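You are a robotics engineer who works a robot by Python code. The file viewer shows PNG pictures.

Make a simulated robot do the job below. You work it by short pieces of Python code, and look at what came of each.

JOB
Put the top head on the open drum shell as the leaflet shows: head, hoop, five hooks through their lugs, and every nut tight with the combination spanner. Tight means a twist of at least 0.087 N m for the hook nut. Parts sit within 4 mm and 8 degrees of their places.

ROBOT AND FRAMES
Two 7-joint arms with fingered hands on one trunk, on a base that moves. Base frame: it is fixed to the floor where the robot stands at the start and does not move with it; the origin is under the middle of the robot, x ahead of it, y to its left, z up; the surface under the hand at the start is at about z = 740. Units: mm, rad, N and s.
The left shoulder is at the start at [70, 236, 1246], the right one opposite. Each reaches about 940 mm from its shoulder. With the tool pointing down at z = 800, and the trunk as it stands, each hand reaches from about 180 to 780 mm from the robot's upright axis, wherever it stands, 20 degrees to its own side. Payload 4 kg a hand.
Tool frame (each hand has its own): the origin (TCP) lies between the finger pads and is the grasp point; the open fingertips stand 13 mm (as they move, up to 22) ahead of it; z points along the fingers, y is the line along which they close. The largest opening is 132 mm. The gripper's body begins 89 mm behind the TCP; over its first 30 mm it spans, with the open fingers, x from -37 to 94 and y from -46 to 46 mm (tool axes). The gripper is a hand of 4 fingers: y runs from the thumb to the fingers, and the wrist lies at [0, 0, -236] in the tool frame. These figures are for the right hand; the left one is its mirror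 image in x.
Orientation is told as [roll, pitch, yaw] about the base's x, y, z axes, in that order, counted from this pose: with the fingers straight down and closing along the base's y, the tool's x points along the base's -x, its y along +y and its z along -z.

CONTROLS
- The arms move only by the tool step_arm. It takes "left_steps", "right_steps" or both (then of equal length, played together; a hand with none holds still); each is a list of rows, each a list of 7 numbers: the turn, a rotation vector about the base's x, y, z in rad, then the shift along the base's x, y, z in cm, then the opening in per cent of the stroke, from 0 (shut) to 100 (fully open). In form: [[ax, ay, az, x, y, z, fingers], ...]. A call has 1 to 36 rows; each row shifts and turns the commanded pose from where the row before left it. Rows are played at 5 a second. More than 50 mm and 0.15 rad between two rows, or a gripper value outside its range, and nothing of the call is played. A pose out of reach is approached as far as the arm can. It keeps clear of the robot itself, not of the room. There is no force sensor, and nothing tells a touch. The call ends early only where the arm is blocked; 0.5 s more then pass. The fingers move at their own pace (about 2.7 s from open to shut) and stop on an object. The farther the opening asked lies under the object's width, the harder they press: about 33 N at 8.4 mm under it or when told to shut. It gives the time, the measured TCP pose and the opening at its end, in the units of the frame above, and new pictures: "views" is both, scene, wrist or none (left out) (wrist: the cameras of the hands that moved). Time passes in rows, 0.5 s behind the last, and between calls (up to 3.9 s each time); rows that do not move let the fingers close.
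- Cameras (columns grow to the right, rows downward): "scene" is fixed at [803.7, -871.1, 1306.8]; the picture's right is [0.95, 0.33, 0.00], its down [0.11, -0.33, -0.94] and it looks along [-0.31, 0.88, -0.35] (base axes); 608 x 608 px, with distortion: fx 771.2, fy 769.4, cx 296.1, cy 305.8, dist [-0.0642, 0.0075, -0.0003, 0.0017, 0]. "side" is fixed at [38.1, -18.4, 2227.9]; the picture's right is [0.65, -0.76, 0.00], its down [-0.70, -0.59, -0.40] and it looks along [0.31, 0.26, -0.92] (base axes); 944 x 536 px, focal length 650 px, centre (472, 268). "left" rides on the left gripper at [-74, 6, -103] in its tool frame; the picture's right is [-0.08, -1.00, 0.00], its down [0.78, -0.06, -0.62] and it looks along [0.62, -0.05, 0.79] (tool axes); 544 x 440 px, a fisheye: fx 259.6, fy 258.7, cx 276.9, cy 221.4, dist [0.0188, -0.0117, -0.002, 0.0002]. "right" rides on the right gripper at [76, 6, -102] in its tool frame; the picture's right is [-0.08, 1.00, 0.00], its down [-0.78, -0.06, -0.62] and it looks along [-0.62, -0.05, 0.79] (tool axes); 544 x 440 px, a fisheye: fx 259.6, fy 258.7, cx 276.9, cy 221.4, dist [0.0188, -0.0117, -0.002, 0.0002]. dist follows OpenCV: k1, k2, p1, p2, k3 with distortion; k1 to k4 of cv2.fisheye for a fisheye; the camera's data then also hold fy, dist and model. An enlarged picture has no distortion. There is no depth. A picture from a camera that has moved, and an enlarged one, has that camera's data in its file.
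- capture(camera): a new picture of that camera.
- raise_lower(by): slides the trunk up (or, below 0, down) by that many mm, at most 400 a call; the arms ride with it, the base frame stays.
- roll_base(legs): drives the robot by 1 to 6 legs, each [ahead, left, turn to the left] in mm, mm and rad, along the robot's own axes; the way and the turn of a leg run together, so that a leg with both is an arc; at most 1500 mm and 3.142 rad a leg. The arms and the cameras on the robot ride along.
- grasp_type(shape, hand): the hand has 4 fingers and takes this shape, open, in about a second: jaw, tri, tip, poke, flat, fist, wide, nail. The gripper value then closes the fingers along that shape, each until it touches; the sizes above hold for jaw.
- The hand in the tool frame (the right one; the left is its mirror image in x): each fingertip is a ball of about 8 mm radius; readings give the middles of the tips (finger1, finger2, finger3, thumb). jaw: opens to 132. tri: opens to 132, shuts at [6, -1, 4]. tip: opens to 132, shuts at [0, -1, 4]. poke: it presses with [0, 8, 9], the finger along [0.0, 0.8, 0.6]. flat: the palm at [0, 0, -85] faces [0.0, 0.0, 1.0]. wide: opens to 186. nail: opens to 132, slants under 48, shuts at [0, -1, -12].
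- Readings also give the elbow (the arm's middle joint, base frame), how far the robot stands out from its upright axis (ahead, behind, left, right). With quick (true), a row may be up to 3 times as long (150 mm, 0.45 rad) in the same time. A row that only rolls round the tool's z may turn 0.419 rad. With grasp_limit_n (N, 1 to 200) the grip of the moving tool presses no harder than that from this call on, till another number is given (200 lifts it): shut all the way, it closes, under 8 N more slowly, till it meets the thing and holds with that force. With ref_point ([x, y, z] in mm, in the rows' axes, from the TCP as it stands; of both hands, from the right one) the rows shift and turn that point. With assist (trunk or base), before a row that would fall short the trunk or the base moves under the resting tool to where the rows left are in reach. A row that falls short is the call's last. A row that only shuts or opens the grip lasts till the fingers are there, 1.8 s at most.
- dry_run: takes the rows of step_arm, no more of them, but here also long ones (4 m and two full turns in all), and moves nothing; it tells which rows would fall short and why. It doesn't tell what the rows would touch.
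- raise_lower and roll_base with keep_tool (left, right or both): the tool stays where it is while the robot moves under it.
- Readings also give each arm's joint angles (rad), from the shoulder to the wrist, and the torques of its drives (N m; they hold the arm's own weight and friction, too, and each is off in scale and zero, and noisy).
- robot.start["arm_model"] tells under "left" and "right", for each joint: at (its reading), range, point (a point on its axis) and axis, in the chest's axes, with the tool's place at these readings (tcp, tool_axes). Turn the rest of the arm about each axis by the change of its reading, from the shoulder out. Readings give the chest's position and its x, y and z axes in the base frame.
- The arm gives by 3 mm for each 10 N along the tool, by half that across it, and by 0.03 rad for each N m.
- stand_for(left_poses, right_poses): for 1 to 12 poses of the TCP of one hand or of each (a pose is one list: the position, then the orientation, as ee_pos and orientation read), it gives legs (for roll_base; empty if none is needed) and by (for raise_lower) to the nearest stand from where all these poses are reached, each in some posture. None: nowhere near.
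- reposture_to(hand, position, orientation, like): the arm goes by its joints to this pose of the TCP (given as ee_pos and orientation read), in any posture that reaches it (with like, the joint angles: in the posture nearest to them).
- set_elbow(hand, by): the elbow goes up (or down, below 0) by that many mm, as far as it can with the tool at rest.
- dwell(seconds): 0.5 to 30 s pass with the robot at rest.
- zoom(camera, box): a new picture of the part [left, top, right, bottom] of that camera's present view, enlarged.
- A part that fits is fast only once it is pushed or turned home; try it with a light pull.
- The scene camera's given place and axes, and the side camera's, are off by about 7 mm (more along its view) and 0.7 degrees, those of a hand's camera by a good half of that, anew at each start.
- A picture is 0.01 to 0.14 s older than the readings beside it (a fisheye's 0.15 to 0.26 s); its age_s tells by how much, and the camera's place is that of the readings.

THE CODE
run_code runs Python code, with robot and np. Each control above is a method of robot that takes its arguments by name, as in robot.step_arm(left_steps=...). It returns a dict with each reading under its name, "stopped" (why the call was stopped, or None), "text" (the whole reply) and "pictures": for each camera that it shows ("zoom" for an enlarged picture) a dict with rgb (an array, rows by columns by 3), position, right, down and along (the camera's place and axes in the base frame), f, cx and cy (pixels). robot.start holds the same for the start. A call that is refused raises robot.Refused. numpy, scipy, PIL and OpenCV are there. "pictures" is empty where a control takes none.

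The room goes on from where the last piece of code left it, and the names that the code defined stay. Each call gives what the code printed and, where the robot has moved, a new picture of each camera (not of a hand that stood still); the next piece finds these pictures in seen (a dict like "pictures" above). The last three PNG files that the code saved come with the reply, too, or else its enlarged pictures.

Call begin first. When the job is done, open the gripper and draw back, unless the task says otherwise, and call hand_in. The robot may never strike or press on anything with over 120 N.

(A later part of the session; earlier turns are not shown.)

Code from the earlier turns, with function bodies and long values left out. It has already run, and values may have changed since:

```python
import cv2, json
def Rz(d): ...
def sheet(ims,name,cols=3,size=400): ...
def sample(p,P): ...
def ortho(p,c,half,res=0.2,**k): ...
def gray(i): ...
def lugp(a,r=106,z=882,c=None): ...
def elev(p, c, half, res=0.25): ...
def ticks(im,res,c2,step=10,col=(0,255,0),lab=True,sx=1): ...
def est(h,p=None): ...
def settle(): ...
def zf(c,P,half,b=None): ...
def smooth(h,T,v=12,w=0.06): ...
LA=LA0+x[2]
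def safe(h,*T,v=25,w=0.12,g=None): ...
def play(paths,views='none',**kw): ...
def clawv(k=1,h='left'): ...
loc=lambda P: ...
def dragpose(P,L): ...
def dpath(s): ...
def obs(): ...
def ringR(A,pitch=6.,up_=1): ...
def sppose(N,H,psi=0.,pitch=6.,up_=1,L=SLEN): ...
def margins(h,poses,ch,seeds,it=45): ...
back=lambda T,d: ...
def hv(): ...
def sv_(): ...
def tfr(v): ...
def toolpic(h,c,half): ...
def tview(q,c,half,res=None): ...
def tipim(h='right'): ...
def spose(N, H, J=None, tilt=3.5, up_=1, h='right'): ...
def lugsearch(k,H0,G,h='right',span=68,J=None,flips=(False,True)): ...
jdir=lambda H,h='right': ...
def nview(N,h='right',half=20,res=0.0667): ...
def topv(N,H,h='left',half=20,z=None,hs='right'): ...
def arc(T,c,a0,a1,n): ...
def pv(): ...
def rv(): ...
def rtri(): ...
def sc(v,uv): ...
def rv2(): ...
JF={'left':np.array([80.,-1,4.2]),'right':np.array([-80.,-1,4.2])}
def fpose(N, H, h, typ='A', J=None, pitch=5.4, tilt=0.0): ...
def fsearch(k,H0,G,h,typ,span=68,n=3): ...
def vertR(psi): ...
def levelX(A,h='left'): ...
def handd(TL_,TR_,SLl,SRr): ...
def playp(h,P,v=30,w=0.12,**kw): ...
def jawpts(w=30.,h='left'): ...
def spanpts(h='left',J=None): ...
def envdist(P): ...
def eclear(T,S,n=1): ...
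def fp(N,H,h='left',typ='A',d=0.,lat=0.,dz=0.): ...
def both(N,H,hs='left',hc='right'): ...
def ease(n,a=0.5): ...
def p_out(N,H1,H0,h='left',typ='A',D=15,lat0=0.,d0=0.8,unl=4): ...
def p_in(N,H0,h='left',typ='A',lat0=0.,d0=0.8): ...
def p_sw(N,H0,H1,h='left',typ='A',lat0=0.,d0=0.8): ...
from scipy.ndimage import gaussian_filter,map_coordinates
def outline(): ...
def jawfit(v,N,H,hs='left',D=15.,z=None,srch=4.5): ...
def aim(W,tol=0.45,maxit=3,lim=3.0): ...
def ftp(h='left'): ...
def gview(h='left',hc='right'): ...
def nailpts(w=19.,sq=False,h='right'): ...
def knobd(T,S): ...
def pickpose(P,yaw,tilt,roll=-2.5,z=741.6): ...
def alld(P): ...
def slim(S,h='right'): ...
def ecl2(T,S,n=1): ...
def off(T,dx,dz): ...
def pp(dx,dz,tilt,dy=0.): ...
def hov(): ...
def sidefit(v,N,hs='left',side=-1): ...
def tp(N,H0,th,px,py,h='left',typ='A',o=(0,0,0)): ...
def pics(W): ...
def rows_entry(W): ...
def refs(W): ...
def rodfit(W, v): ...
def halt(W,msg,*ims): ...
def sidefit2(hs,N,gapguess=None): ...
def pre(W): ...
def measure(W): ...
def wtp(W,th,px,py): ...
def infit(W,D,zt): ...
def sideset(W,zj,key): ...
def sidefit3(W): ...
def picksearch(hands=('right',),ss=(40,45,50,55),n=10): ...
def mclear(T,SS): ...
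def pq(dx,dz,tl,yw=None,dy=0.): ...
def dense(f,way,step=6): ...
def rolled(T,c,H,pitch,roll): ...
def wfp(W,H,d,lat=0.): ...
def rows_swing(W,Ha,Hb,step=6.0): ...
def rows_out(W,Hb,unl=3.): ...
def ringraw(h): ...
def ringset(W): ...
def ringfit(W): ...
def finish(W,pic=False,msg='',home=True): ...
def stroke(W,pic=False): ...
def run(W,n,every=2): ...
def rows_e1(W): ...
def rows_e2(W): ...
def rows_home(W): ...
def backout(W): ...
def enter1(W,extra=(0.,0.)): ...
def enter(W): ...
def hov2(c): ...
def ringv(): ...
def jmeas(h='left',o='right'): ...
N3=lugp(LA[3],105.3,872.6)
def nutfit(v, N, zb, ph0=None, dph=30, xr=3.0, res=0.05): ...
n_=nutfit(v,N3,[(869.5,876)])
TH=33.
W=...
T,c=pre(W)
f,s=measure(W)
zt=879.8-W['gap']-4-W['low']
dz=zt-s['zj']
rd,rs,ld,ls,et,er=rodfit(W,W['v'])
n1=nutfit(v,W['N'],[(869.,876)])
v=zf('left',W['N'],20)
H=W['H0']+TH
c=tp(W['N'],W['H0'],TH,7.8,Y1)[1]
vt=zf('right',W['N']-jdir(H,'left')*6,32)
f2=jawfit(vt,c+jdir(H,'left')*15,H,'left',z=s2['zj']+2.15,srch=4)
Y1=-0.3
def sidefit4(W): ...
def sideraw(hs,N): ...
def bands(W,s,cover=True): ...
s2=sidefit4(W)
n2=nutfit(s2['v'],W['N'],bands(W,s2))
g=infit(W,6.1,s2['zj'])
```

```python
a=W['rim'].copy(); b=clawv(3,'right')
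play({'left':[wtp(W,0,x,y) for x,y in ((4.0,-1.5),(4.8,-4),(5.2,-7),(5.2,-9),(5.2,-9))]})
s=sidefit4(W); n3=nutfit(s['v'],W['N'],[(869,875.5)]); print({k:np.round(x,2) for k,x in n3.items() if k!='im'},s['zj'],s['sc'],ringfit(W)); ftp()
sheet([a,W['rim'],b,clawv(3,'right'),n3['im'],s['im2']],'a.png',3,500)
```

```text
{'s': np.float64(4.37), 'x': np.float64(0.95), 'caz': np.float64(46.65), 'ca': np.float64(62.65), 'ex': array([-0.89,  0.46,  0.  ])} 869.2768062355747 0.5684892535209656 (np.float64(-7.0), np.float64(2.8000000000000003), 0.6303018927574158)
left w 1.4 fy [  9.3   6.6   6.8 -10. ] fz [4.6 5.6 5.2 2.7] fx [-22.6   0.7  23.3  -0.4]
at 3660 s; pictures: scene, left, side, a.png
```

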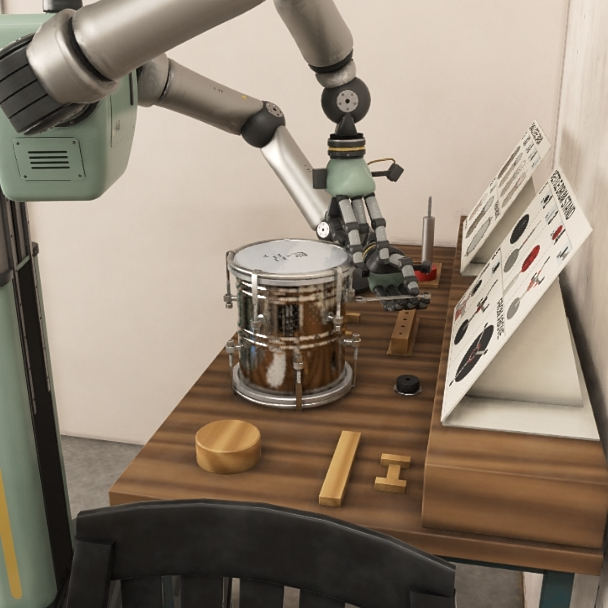

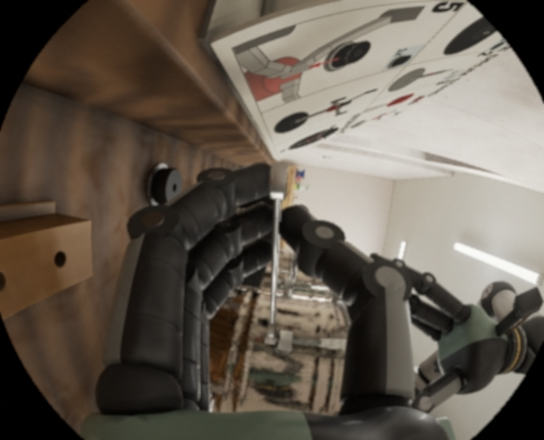

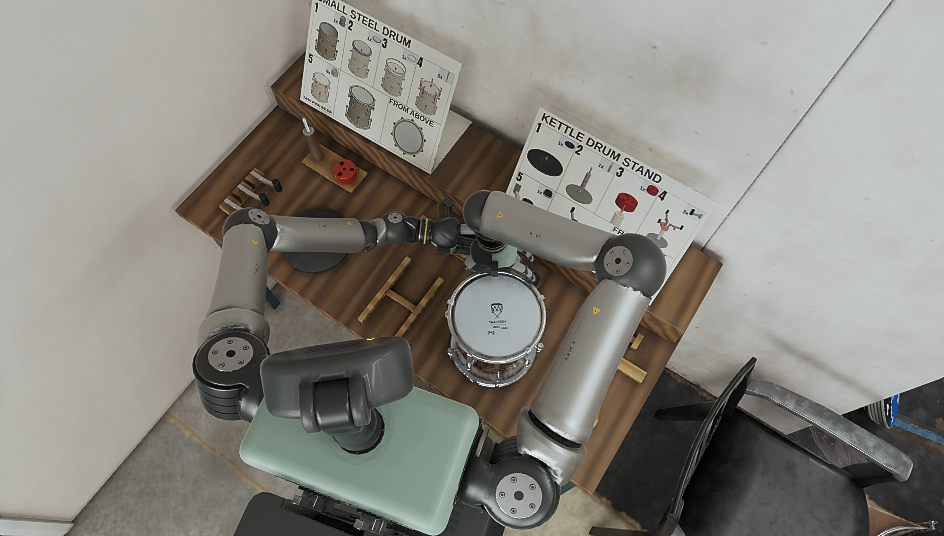

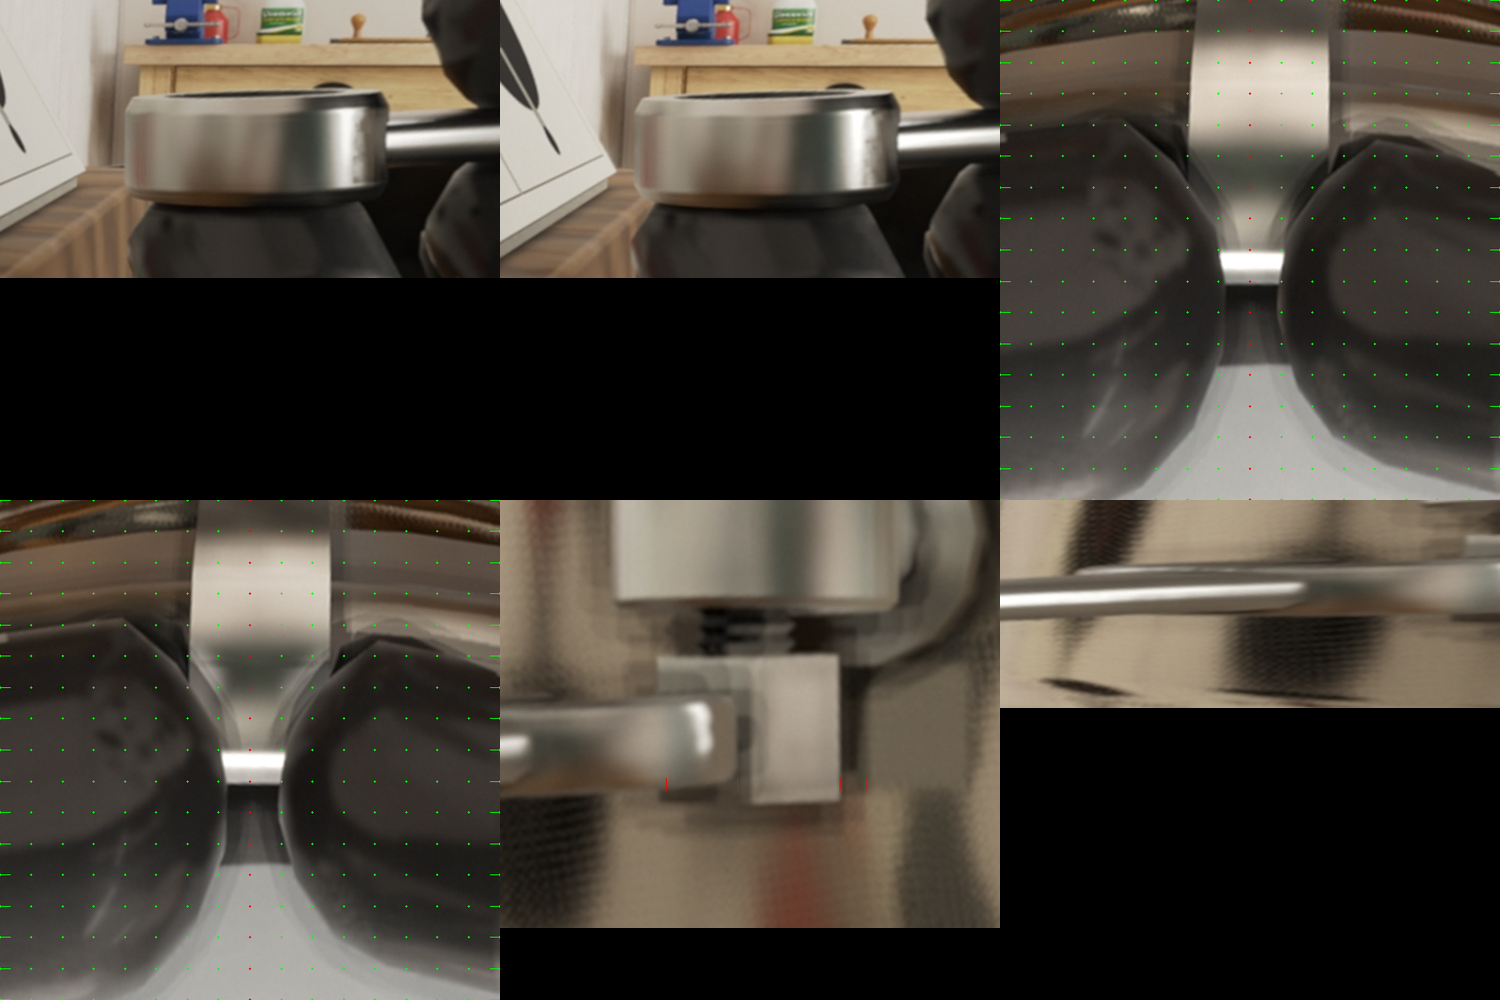

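```python
def shankfit(hs,v,t,R):
    # height (tool y) of the spanner's mid-plane at the jaws, from the long edges of the shank seen edge-on
    J=JF[hs]; sg=np.sign(J[0]); res=0.08; xs=np.arange(58,86,0.25); ys=np.arange(-9,9,res); zn=J[2]-5.6
    Q=np.stack(np.broadcast_arrays(sg*xs[None],J[1]+ys[:,None],zn),-1); im=sample(v,t+Q@R.T); I=im.astype(float)
    g=np.sqrt(np.linalg.norm(np.stack([gaussian_filter(I[...,k],(1.6,2),order=(1,0)) for k in range(3)],-1),axis=-1)/(gaussian_filter(I.mean(-1),(3,2))+40)*100)
    best=(-9,); yi=np.arange(len(ys)); off=np.arange(-5,5,0.04)
    for sl in np.radians(np.arange(-6,6.1,0.5)):
        pr=np.mean([np.interp(ys+sl*(x-72),ys,g[:,i]) for i,x in enumerate(xs)],0); at=lambda y: np.interp(y,ys,pr)
        for th in (3.4,3.6,3.8,4.0):
            s=at(off-th/2)+at(off+th/2)-0.5*(at(off-th/2-0.7)+at(off+th/2+0.7))-0.3*np.abs(at(off-th/2)-at(off+th/2)); i=s.argmax()
            if s[i]>best[0]: best=(s[i],off[i],sl,th)
    s,o,sl,th=best; im=cv2.resize(im,None,fx=3.125,fy=1,interpolation=cv2.INTER_CUBIC)
    for x in (60,66,72,78,84):
        for e in (-th/2,th/2): cv2.circle(im,(int((x-58)/0.08),int(round((o+sl*(x-72)+e+9)/res))),1,(0,255,0),-1)
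    return dict(s=s,y72=J[1]+o,sl=np.degrees(sl),th=th,im=im,zn=zn)
t,R=est('left'); J0=t+R@JF['left']; v=zf('left',J0-R[:,0]*12,32); print(v['rgb'].shape)
k_=shankfit('left',v,t,R); print({k:np.round(x,2) for k,x in k_.items() if k!='im'})
big=ortho(v,t+R@[80,JF['left'][1],-1.4],(36,10),0.08,ex=R[:,0],ey=R[:,1])
def ringfit(W):
    im=ringraw(W['hs']); I=im.astype(float); W['rim']=im; h,w=I.shape[:2]; X=(np.arange(w)-(w-1)/2)*0.1; Y=(np.arange(h)-(h-1)/2)*0.1
    g=np.sqrt(np.linalg.norm(np.stack([gaussian_filter(I[...,k],(2,1.3),order=(0,1)) for k in range(3)],-1),axis=-1)); y0=W.get('ry',0.5)
    a=g[np.abs(Y-y0)<2.3].mean(0); b=g[(np.abs(Y-y0)>1.9)&(np.abs(Y-y0)<2.7)].mean(0); x=np.arange(-5,5,0.05); at=lambda p,x: np.interp(x,X,p)
    s=at(a,x-9.45)+at(b,x+9.45)-0.5*(at(a,x-10.3)+at(b,x+10.3)); i=s.argmax(); return round(x[i]-W.get('rx0',0.),2),round(float(s[i]),2)
print(ringfit(W))
sheet([v['rgb'],k_['im'],ticks(big,0.08,0,2),ticks(W['rim'],0.1,0,2)],'a.png',2,700)
```

```text
(544, 544, 3)
{'s': np.float64(4.46), 'y72': np.float64(-5.0), 'sl': np.float64(-2.5), 'th': np.float64(3.4), 'zn': np.float64(-1.4)}
(np.float64(-0.65), 5.3)
at 3660 s; pictures: a.png
```

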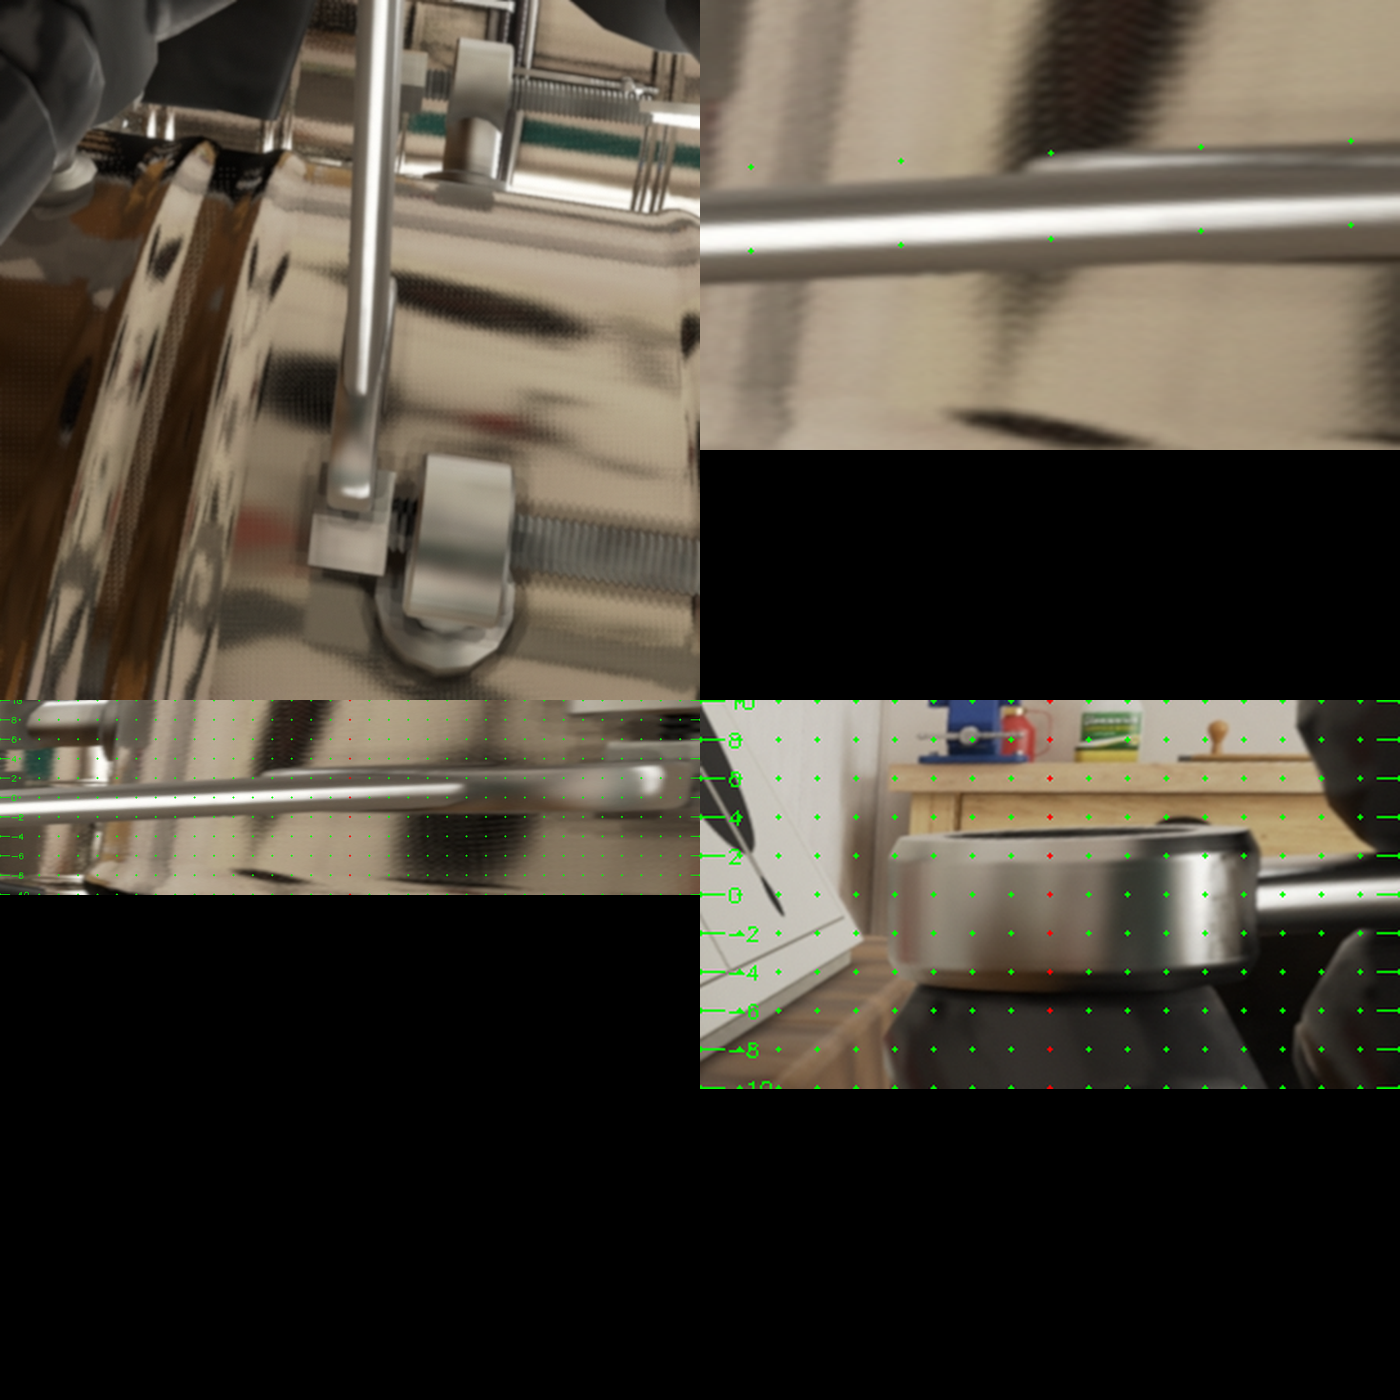

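```python
def shankfit(hs,v,t,R):
    # height (tool y) of the spanner's mid-plane, from the long edges of the shank seen edge-on
    J=JF[hs]; sg=np.sign(J[0]); res=0.08; xs=np.arange(40,70,0.25); ys=np.arange(-9,9,res); zn=J[2]-5.3; xm=55
    Q=np.stack(np.broadcast_arrays(sg*xs[None],J[1]+ys[:,None],zn),-1); im=sample(v,t+Q@R.T); I=im.astype(float); nrm=gaussian_filter(I.mean(-1),(3,2))+40
    G=lambda sig,o: np.sqrt(np.linalg.norm(np.stack([gaussian_filter(I[...,k],sig,order=o) for k in range(3)],-1),axis=-1)/nrm*100)
    g=G((1.6,1.5),(1,0)); best=(-9,); off=np.arange(-5,5,0.04); Ig=np.log(I.mean(-1)+20)
    for sl in np.radians(np.arange(-6,6.1,0.5)):
        pr=np.mean([np.interp(ys+sl*(x-xm),ys,g[:,i]) for i,x in enumerate(xs)],0); at=lambda y: np.interp(y,ys,pr)
        A=np.array([np.interp(ys+sl*(x-xm),ys,Ig[:,i]) for i,x in enumerate(xs)]); va=np.sqrt(np.abs(A[6:]-A[:-6]).mean(0)); vt=lambda y: np.interp(y,ys,va)
        ins=np.mean([vt(off+d) for d in (-1.4,-1,0,1,1.4)],0); out=(vt(off-2.4)+vt(off+2.4))/2
        for th in (3.5,3.7,3.9):
            a,b=at(off-th/2)-0.6*at(off-th/2-0.7),at(off+th/2)-0.6*at(off+th/2+0.7)
            s=1.5*np.minimum(a,b)+0.25*(a+b)+6*(out-ins); i=s.argmax()
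            if s[i]>best[0]: best=(s[i],off[i],sl,th)
    s,o,sl,th=best; im=cv2.resize(im,None,fx=3.125,fy=1,interpolation=cv2.INTER_CUBIC)
    for x in (42,48,55,62,68):
        for e in (-th/2,th/2): cv2.circle(im,(int((x-40)/0.08),int(round((o+sl*(x-xm)+e+9)/res))),1,(0,255,0),-1)
    y55=J[1]+o; yr=RY.get(hs,0.7); yj=y55+(y55-yr)/(xm+23)*(abs(J[0])-xm)
    return dict(s=s,y55=y55,sl=np.degrees(sl),sl2=np.degrees((y55-yr)/78),th=th,yj=yj,im=im,P=t+R@[J[0],yj,zn])
RY={'left':0.2}
def ringfit(W):
    im=ringraw(W['hs']); I=im.astype(float); W['rim']=im; h,w=I.shape[:2]; X=(np.arange(w)-(w-1)/2)*0.1; Y=(np.arange(h)-(h-1)/2)*0.1
    g=np.sqrt(np.linalg.norm(np.stack([gaussian_filter(I[...,k],(2,1.3),order=(0,1)) for k in range(3)],-1),axis=-1)); y0=W.get('ry',0.6)
    a=g[np.abs(Y-y0)<2.3].mean(0); b=g[(np.abs(Y-y0+0.3)>1.9)&(np.abs(Y-y0+0.3)<2.7)].mean(0); x=np.arange(-4,4,0.05)+W.get('rx0',0.); at=lambda p,x: np.interp(x,X,p)
    s=np.minimum(at(a,x-9.55)-0.4*at(a,x-10.4),1.5)+at(b,x+9.55)-1.0*at(b,x+10.4)-0.5*at(b,x+11.2); i=s.argmax(); return round(float(x[i]-W.get('rx0',0.)),2),round(float(s[i]),2)
def side(W):
    hs=W['hs']; t,R=est(hs); J=JF[hs]; sg=np.sign(J[0]); v=zf(hs,t+R@J-R[:,0]*sg*12,33); k=shankfit(hs,v,t,R); N=W['N']
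    res=0.07; c=np.r_[N[:2],876.]; im=elev(v,c,17,res); I=im.astype(float); n=I.shape[0]; c0=(n-1)/2
    gy=np.sqrt(np.linalg.norm(np.stack([gaussian_filter(I[...,q],(1.5,4),order=(1,0)) for q in range(3)],-1),axis=-1))
    X=(np.arange(n)-c0)*res; Z=c[2]-(np.arange(n)-c0)*res; at=lambda p,z: np.interp(-z,-Z,p)
    zs=np.arange(-2.5,2.5,0.05); p=gy[:,np.abs(X)<6.5].mean(1); zl=879.8+zs[(at(p,879.7+zs)+at(p,890.2+zs)).argmax()]
    zr=k['P'][2]+W.get('zb',0.); im=im.copy()
    for z,col in ((zl,(255,0,0)),(zr+2.3,(0,255,0)),(zr-2.3,(0,255,0))):
        y=int(round(c0-(z-c[2])/res)); cv2.line(im,(n-120,y),(n-60,y),col,1); cv2.line(im,(60,y),(120,y),col,1)
    for g in range(1,6): y=int(round(c0-(zl-g-c[2])/res)); cv2.line(im,(n-150,y),(n-135,y),(255,255,0),1)
    return dict(zl=zl,zr=zr,zj=zr-zl+879.8,sc=k['s'],k=k,v=v,im=im)
pr=lambda d:{k:(round(float(x),2) if np.ndim(x)==0 else np.round(x,2).tolist()) for k,x in d.items() if k not in('im','v','k','im2','rod','ex')}
s=side(W); print(pr(s),pr(s['k']),ringfit(W)); ims=[s['im'],s['k']['im']]
TH=20.; W['H0']=19.2; W['oe']=W['o'].copy()
def pre(W): return tp(W['N'],W['H0'],TH,7.0,-9.,W['hs'],W['typ'],W['o'])
play({'left':[tp(W['N'],W['H0'],th,7.0,-9.5,'left','A',W['o'])[0] for th in (20,25,28,24)]+[pre(W)[0]]})
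s=side(W); print(pr(s),pr(s['k']),ringfit(W)); n1=nutfit(s['v'],W['N'],bands(W,s,False),xr=1.5); print(pr(n1))
sheet(ims+[W['rim'],s['im'],s['k']['im'],n1['im']],'a.png',3,500)
```

```text
{'zl': 879.25, 'zr': 871.21, 'zj': 871.76, 'sc': 5.84} {'s': 5.84, 'y55': -3.12, 'sl': -2.5, 'sl2': -2.44, 'th': 3.7, 'yj': -5.05, 'P': [503.93, 308.85, 871.21]} (1.25, 4.4)
{'zl': 878.55, 'zr': 872.47, 'zj': 873.72, 'sc': 6.43} {'s': 6.43, 'y55': -3.04, 'sl': -2.5, 'sl2': -2.38, 'th': 3.5, 'yj': -4.92, 'P': [504.17, 307.96, 872.47]} (1.05, 3.64)
{'s': 4.61, 'x': 0.6, 'caz': 53.39, 'ca': 65.39}
at 3662 s; pictures: scene, left, side, a.png
```

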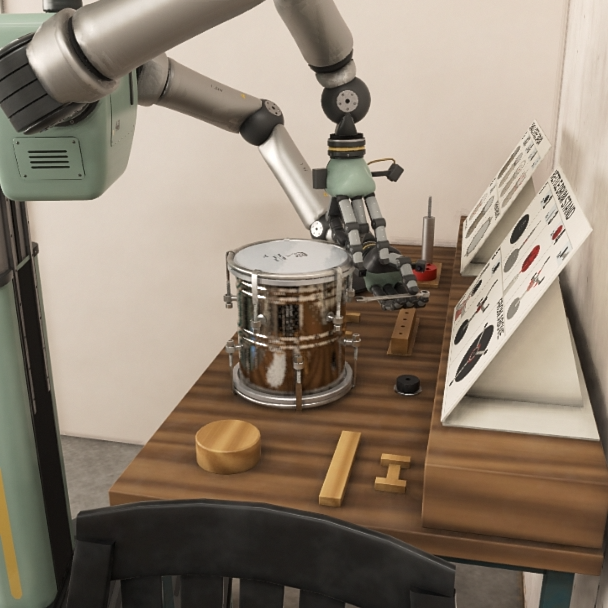

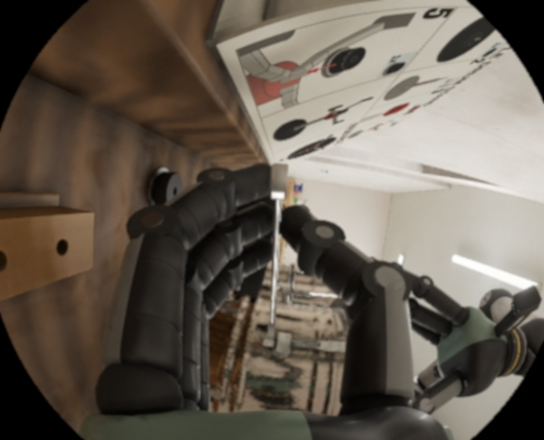

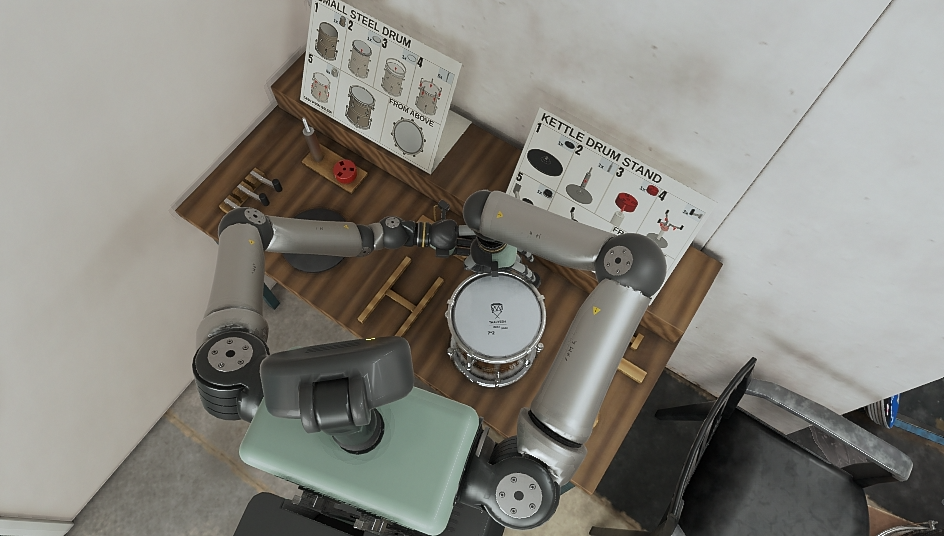

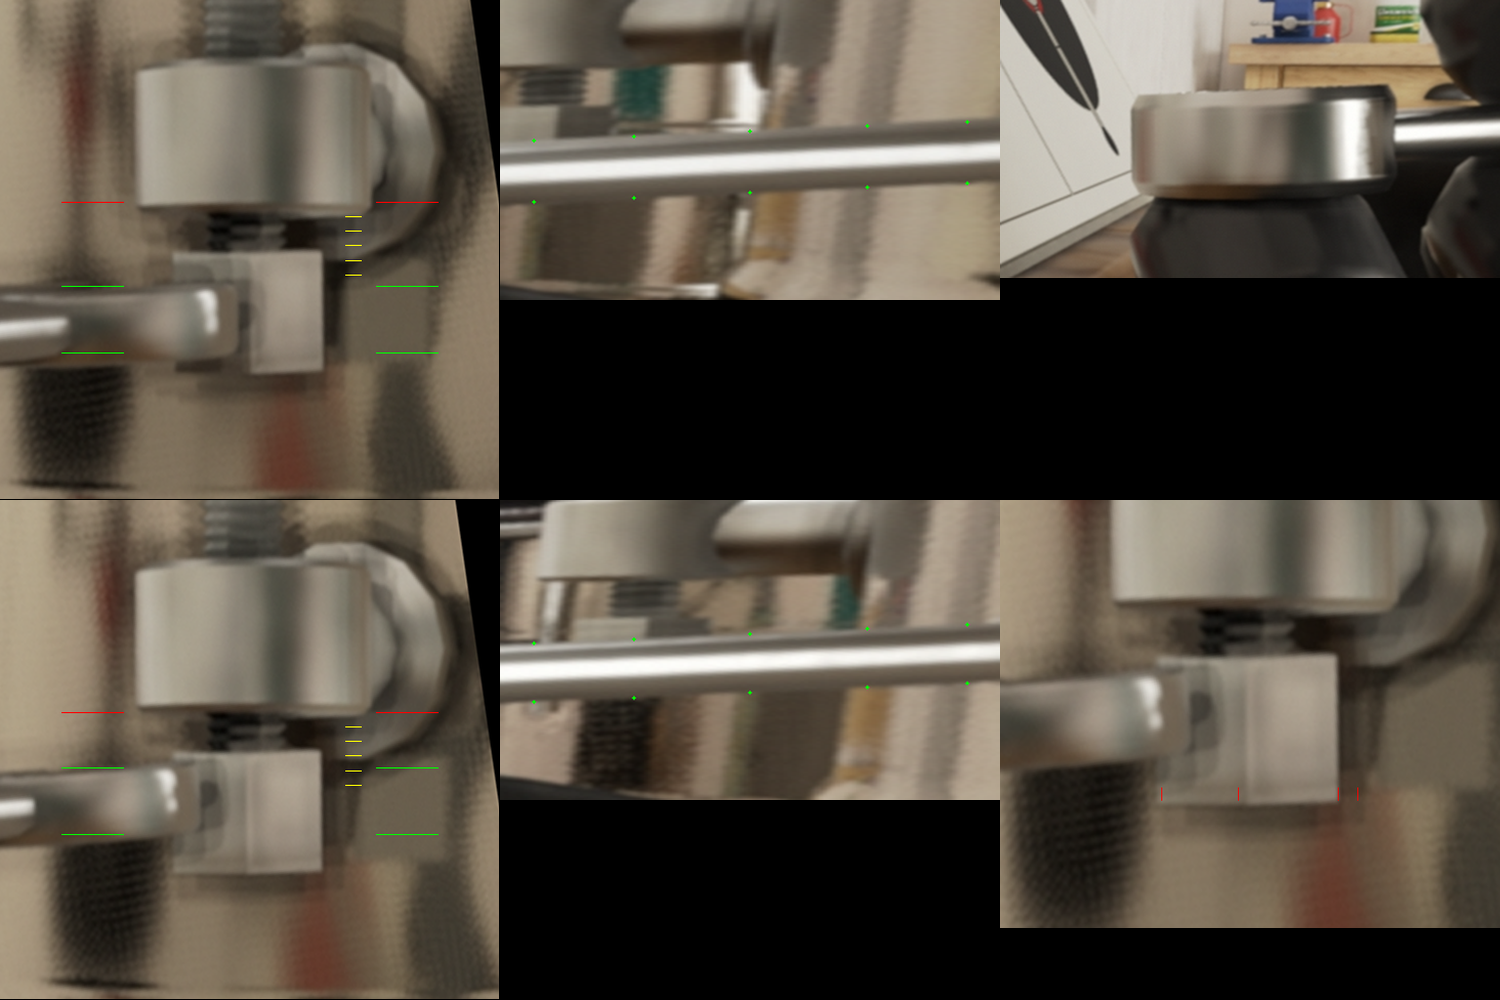

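```python
def nutfit(v,N,ztop,skip=None,xr=2.,zr=1.0,res=0.05,xc=0.):
    cam=v['position']; N=np.r_[N[:2],ztop-4]; d=N-cam; d[2]=0; L=np.linalg.norm(d); d/=L; ex=np.array([d[1],-d[0],0]); ca=np.degrees(np.arctan2(-d[1],-d[0]))
    im=ortho(v,N,(14,11),res,ex=ex,ey=(0,0,-1)); I=im.astype(float); h,w=I.shape[:2]; X=(np.arange(w)-(w-1)/2)*res; Z=N[2]-(np.arange(h)-(h-1)/2)*res
    gy=np.sqrt(np.linalg.norm(gaussian_filter(I,(2.2,3,0),order=(1,0,0)),axis=-1)/(gaussian_filter(I.mean(-1),3)+40)*100); at=lambda p,z: np.interp(-z,-Z,p)
    p=gy[:,np.abs(X-xc)<4.5].mean(1); zs=ztop+np.arange(-zr,zr+.01,0.05); zt=zs[(at(p,zs)+at(p,zs-8.15)).argmax()]
    e=(gy[np.abs(Z-zt)<0.22].max(0)+gy[np.abs(Z-zt+8.15)<0.22].max(0))/2
    m=(Z>zt-7.7)&(Z<zt-0.4)
    if skip is not None: m&=np.abs(Z-skip)>2.7
    if m.sum()<6: m=(Z>zt-0.8)&(Z<zt-0.3)
    pr_=I[m].mean(0); G_=np.sqrt(np.linalg.norm(gaussian_filter(pr_,(2.5,0),order=(1,0)),axis=1)/(gaussian_filter(pr_.mean(1),3)+40)*100); out=[]
    x0=xc+np.arange(-xr,xr+.01,0.05); ei=lambda x: np.interp(x,X,e); gi=lambda x: np.interp(x,X,G_)
    for ph in np.arange(-30,30,1.):
        a=np.radians(ph+np.array([-120,-60,0,60,120])); xs=5.77*np.sin(a)*L/(L-5.77*np.cos(a)); i0,i1=xs.argmin(),xs.argmax(); xs=xs[i0:i1+1]
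        wd=np.diff(xs); wt=np.ones(len(xs)); wt[1:-1]=np.clip((np.minimum(wd[1:],wd[:-1])-0.3)/0.9,0,1); wt[1:-1]*=1.6/wt[1:-1].sum()
        xi=np.arange(xs[0]+0.4,xs[-1]-0.4,0.1); xi=xi[np.abs(xi[:,None]-xs[None]).min(1)>0.45]
        B=gi(x0[:,None]+xi[None]); E=gi(x0[:,None]+xs[None]); b=B.mean(1); E=np.minimum(E,b[:,None]+1.3)
        s=((E-b[:,None])*wt).sum(1)-0.7*B.max(1)
        for xe,sg in ((xs[0],-1),(xs[-1],1)): s+=1.0*(np.mean([ei(x0+xe-sg*q) for q in (0.2,0.4,0.6)],0)-np.mean([ei(x0+xe+sg*q) for q in (0.3,0.5,0.7)],0))
        i=s.argmax(); out.append((s[i],ph,x0[i],xs))
    s,ph,x,xs=max(out,key=lambda o:o[0]); s2=max(o[0] for o in out if abs((o[1]-ph+30)%60-30)>7); im=im.copy()
    for q in xs:
        c=int(round((w-1)/2+(x+q)/res))
        for z,l in ((zt,-14),(zt-8.15,14)): r=int((h-1)/2-(z-N[2])/res); cv2.line(im,(c,r),(c,r+l),(255,0,0),1)
    return dict(s=s,mg=s-s2,x=x,caz=(ca+ph)%60,ca=ca,zt=zt,ex=ex,im=im)
def pre(W): return tp(W['N'],W['H0'],TH,7.0,-12.,W['hs'],W['typ'],W['o'])
ims=[]
n1=nutfit(s['v'],W['N'],s['zl']-2.6,skip=s['zr']); print(pr(n1)); ims.append(n1['im'])
for th in (25,35,45,30,20):
    playp('left',[tp(W['N'],W['H0'],th,7.0,-12.5,'left','A',W['o'])[0]],v=5,w=0.1)
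    s=side(W); n1=nutfit(s['v'],W['N'],s['zl']-2.6); print(pr(s),pr(n1),ringfit(W)); ims.append(n1['im'])
sheet(ims,'a.png',3,500)
```

```text
{'s': 7.16, 'mg': 2.0, 'x': -0.1, 'caz': 4.39, 'ca': 65.39, 'zt': 875.8}
{'zl': 879.4, 'zr': 873.11, 'zj': 873.51, 'sc': 6.24} {'s': 6.97, 'mg': 0.57, 'x': 0.15, 'caz': 5.98, 'ca': 68.98, 'zt': 876.6} (1.15, 3.44)
{'zl': 879.7, 'zr': 876.85, 'zj': 876.95, 'sc': 5.22} {'s': 3.36, 'mg': 0.35, 'x': -1.15, 'caz': 14.82, 'ca': 78.82, 'zt': 876.95} (1.05, 6.02)
{'zl': 879.5, 'zr': 872.68, 'zj': 872.98, 'sc': 4.36} {'s': 5.51, 'mg': 1.36, 'x': -0.75, 'caz': 4.0, 'ca': 88.0, 'zt': 876.8} (0.55, 5.9)
{'zl': 879.6, 'zr': 871.89, 'zj': 872.09, 'sc': 5.03} {'s': 6.35, 'mg': 1.36, 'x': -1.05, 'caz': 5.64, 'ca': 73.64, 'zt': 876.9} (0.95, 4.89)
{'zl': 878.9, 'zr': 871.73, 'zj': 872.63, 'sc': 5.7} {'s': 7.56, 'mg': 2.62, 'x': -0.85, 'caz': 4.19, 'ca': 64.19, 'zt': 876.2} (1.15, 3.59)
at 3671 s; pictures: scene, left, side, a.png
```

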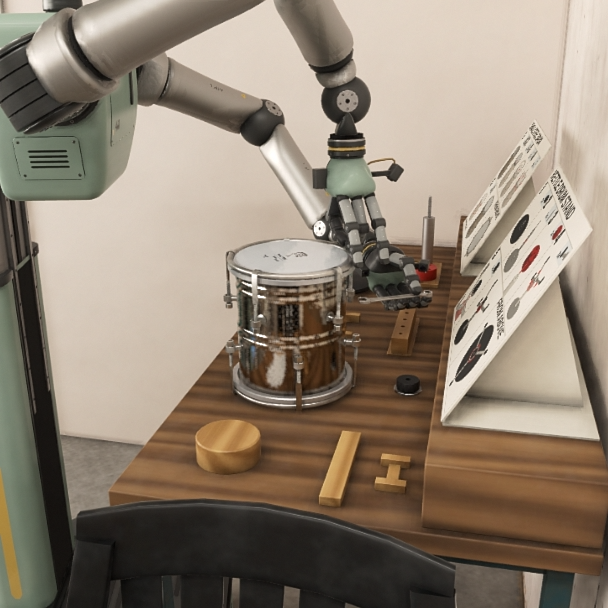

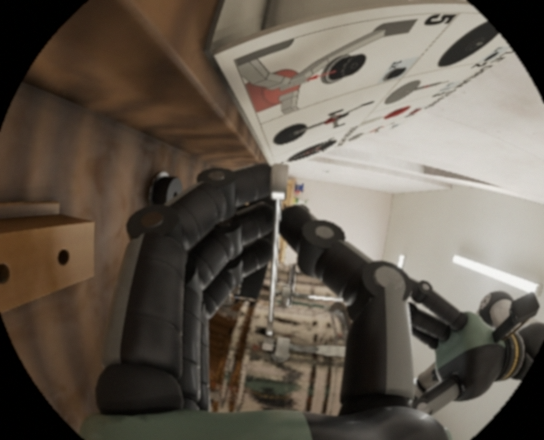

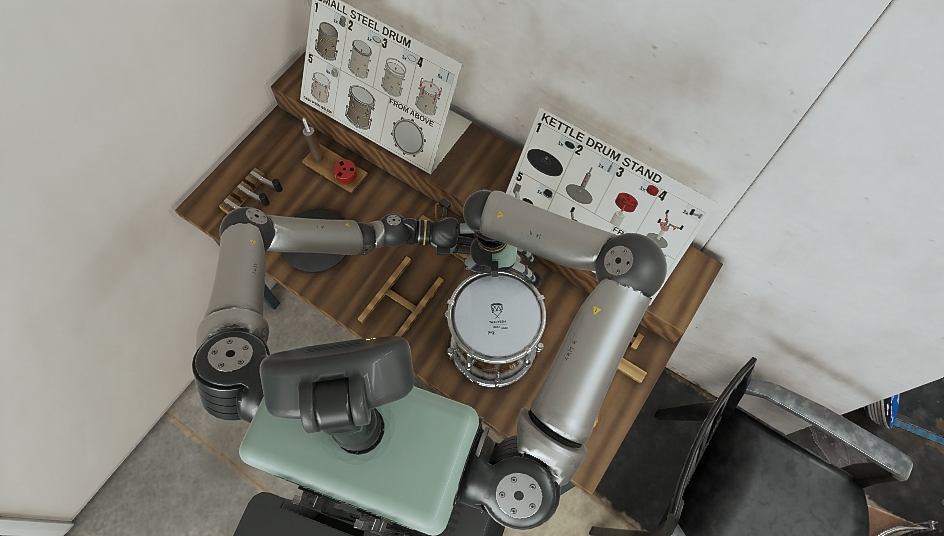

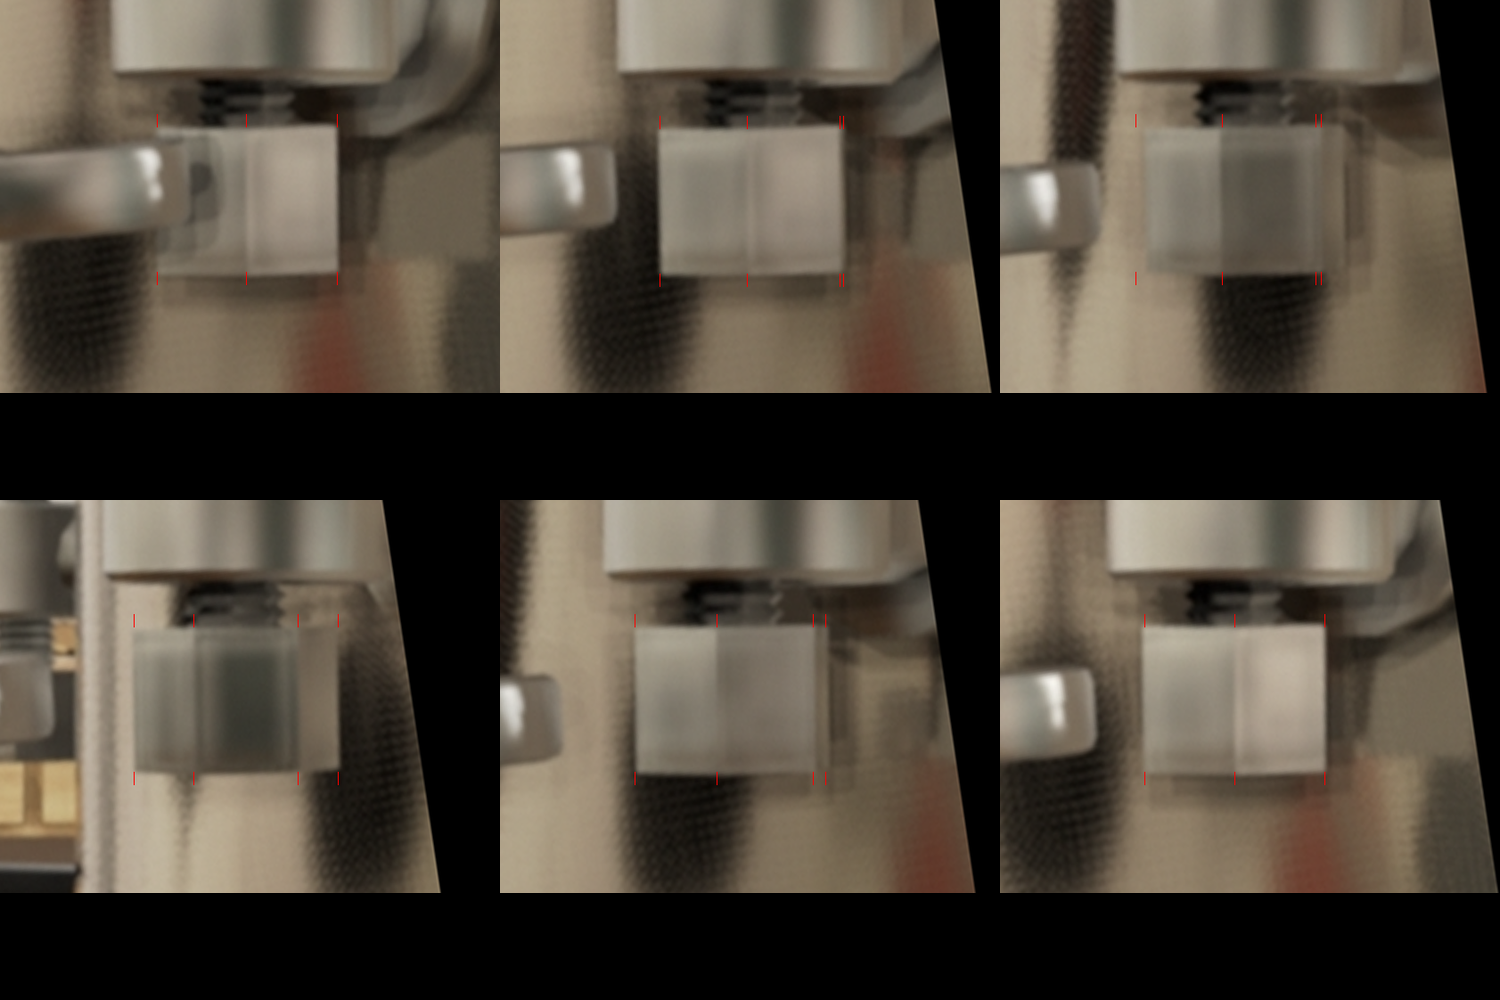

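```python
def shankfit(hs,v,t,R,y0=None):
    J=JF[hs]; sg=np.sign(J[0]); res=0.08; xs=np.arange(40,70,0.25); ys=np.arange(-9,9,res); zn=J[2]-5.3; xm=55; yr=RY.get(hs,0.2)
    Q=np.stack(np.broadcast_arrays(sg*xs[None],J[1]+ys[:,None],zn),-1); im=sample(v,t+Q@R.T); I=im.astype(float); nrm=gaussian_filter(I.mean(-1),(3,2))+40
    g=np.sqrt(np.linalg.norm(gaussian_filter(I,(1.6,1.5,0),order=(1,0,0)),axis=-1)/nrm*100); best=(-9,); off=np.arange(-5,5,0.04); Ig=np.log(I.mean(-1)+20)
    for sl in np.radians(np.arange(-6,6.1,0.5)):
        pr=np.mean([np.interp(ys+sl*(x-xm),ys,g[:,i]) for i,x in enumerate(xs)],0); at=lambda y: np.interp(y,ys,pr)
        A=np.array([np.interp(ys+sl*(x-xm),ys,Ig[:,i]) for i,x in enumerate(xs)]); va=np.sqrt(np.abs(A[6:]-A[:-6]).mean(0)); vt=lambda y: np.interp(y,ys,va)
        ins=np.mean([vt(off+d) for d in (-1.4,-1,0,1,1.4)],0); out=(vt(off-2.4)+vt(off+2.4))/2
        pen=1.2*np.maximum(np.abs(np.degrees((J[1]+off-yr)/78-sl))-0.6,0)+(0 if y0 is None else 0.7*np.maximum(np.abs(J[1]+off-y0)-0.6,0))
        for th in (3.5,3.7,3.9):
            a,b=at(off-th/2)-0.6*at(off-th/2-0.7),at(off+th/2)-0.6*at(off+th/2+0.7)
            s=1.5*np.minimum(a,b)+0.25*(a+b)+6*(out-ins)-pen; i=s.argmax()
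            if s[i]>best[0]: best=(s[i],off[i],sl,th)
    s,o,sl,th=best; im=cv2.resize(im,None,fx=3.125,fy=1,interpolation=cv2.INTER_CUBIC)
    for x in (42,48,55,62,68):
        for e in (-th/2,th/2): cv2.circle(im,(int((x-40)/0.08),int(round((o+sl*(x-xm)+e+9)/res))),1,(0,255,0),-1)
    y55=J[1]+o; yj=y55+(y55-yr)/(xm+23)*(abs(J[0])-xm)
    return dict(s=s,y55=y55,sl=np.degrees(sl),sl2=np.degrees((y55-yr)/78),th=th,yj=yj,im=im,P=t+R@[J[0],yj,zn])
def side(W,skip=False):
    hs=W['hs']; t,R=est(hs); J=JF[hs]; sg=np.sign(J[0]); v=zf(hs,t+R@J-R[:,0]*sg*9,35); k=shankfit(hs,v,t,R,W.get('y55')); N=W['N']; W['y55']=k['y55']
    res=0.07; c=np.r_[N[:2],876.]; im=elev(v,c,17,res); I=im.astype(float); n=I.shape[0]; c0=(n-1)/2
    gy=np.sqrt(np.linalg.norm(gaussian_filter(I,(1.5,4,0),order=(1,0,0)),axis=-1))
    X=(np.arange(n)-c0)*res; Z=c[2]-(np.arange(n)-c0)*res; at=lambda p,z: np.interp(-z,-Z,p)
    zs=np.arange(-2.5,2.5,0.05); p=gy[:,np.abs(X)<6.5].mean(1); zl=879.8+zs[(at(p,879.7+zs)+at(p,890.2+zs)).argmax()]
    zr=k['P'][2]+W.get('zb',0.); im=im.copy(); gp=max(W['gap'],0)
    nf=nutfit(v,N,zl-gp,skip=zr if skip else None,zr=0.7,xr=2.5)
    for z,col in ((zl,(255,0,0)),(zr+2.3,(0,255,0)),(zr-2.3,(0,255,0))):
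        y=int(round(c0-(z-c[2])/res)); cv2.line(im,(n-120,y),(n-60,y),col,1); cv2.line(im,(60,y),(120,y),col,1)
    for g in range(1,6): y=int(round(c0-(zl-g-c[2])/res)); cv2.line(im,(n-150,y),(n-135,y),(255,255,0),1)
    zref=0.5*(zl-gp+nf['zt'])
    return dict(zl=zl,zr=zr,zj=zr-zref+879.8-gp,sc=k['s'],gap=zl-nf['zt'],k=k,v=v,im=im,nf=nf)
pr=lambda d:{k:(round(float(x),2) if np.ndim(x)==0 else np.round(x,2).tolist()) for k,x in d.items() if k not in('im','v','k','im2','rod','ex','nf')}
def look(W,th,px,py,skip=True,srch=4.):
    # where the leading (right) tip stands against the nut, in the nut's frame; told: (px,py)
    hs=W['hs']; s=side(W,skip); H=W['H0']+th; c=tp(W['N0'],W['H0'],th,px,py,hs)[1]; v=zf(W['hc'],W['N0']-jdir(H,hs)*6,32)
    f=jawfit(v,c+jdir(H,hs)*15,H,hs,z=s['zj']+2.15,srch=srch); rd,rs,ld,ls,et,er=rodfit(W,v)
    ey=jdir(W['H0'],hs); ex=Rz(-90)@ey; j=jdir(H,hs); e=-j*f['dep']+Rz(90)@j*f['lat']+(-j*5.2*0+j*5.2+Rz(90)@j*6.8)*np.radians(f['ang']-W['ang0'])*0
    u=et*(ld[0]+1.25*(rd[0]-ld[0]))+er*(ld[1]+1.25*(rd[1]-ld[1])) if rs>0.6 else et*ld[0]+er*ld[1]
    u=u+W.get('cal',np.zeros(3)); tip=np.array([px+(e-u)@ex,py+(e-u)@ey])
    return dict(tip=tip,e=np.array([e@ex,e@ey]),u=np.array([u@ex,u@ey]),f=f,s=s,ld=ld,rs=rs,v=v)
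def lp(L): return 'tip %.1f %.1f e %.1f %.1f u %.1f %.1f z %.1f(%.1f) a %.1f s %.1f ph %.0f(%.1f,%.1f)'%(*L['tip'],*L['e'],*L['u'],L['s']['zj'],L['s']['sc'],L['f']['ang'],L['f']['s'],L['s']['nf']['caz'],L['s']['nf']['s'],L['s']['nf']['mg'])
def T_(W,th,px,py):
    # c: correction (x, y in the nut's frame, z)
    ey=jdir(W['H0'],W['hs']); ex=Rz(-90)@ey; c=W['c']
    return tp(W['N0']+ex*c[0]+ey*c[1]+[0,0,c[2]+W['N'][2]-W['N0'][2]],W['H0'],th,px,py,W['hs'],W['typ'])[0]
W['H0']=19.; W['y55']=-3.1; W['rx0']=1.1; W['N']=W['N0'].copy(); W['c']=np.array([0,0,W['o'][2]]); W['low']=0.5
play({'left':[T_(W,20,7.,-12)]*2})
L=look(W,20,7.,-12,False); print(lp(L)); ims=[L['f']['im'],L['s']['nf']['im']]
zt=879.8-W['gap']-4-W['low']; W['c']+=np.r_[np.array([7.,-12])-L['tip'],zt-L['s']['zj']]*0.9
play({'left':[T_(W,20,7.,y) for y in (-11,-8,-5,-3,-2,-2)]})
L=look(W,20,7.,-2); print(lp(L),W['c']); ims+=[L['f']['im'],ticks(L['s']['nf']['im'],0.05,0,2,lab=False)]
sheet(ims,'a.png',2,640)
```

```text
tip 5.7 -12.6 e -1.1 -0.9 u 0.2 -0.4 z 874.1(6.4) a 0.5 s 3.1 ph 3(7.2,2.2)
tip 5.8 -1.4 e -1.1 0.2 u 0.2 -0.4 z 872.1(6.8) a 0.5 s 2.4 ph 4(5.1,0.8) [ 1.126  0.499 -3.622]
at 3674 s; pictures: scene, left, side, a.png
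```

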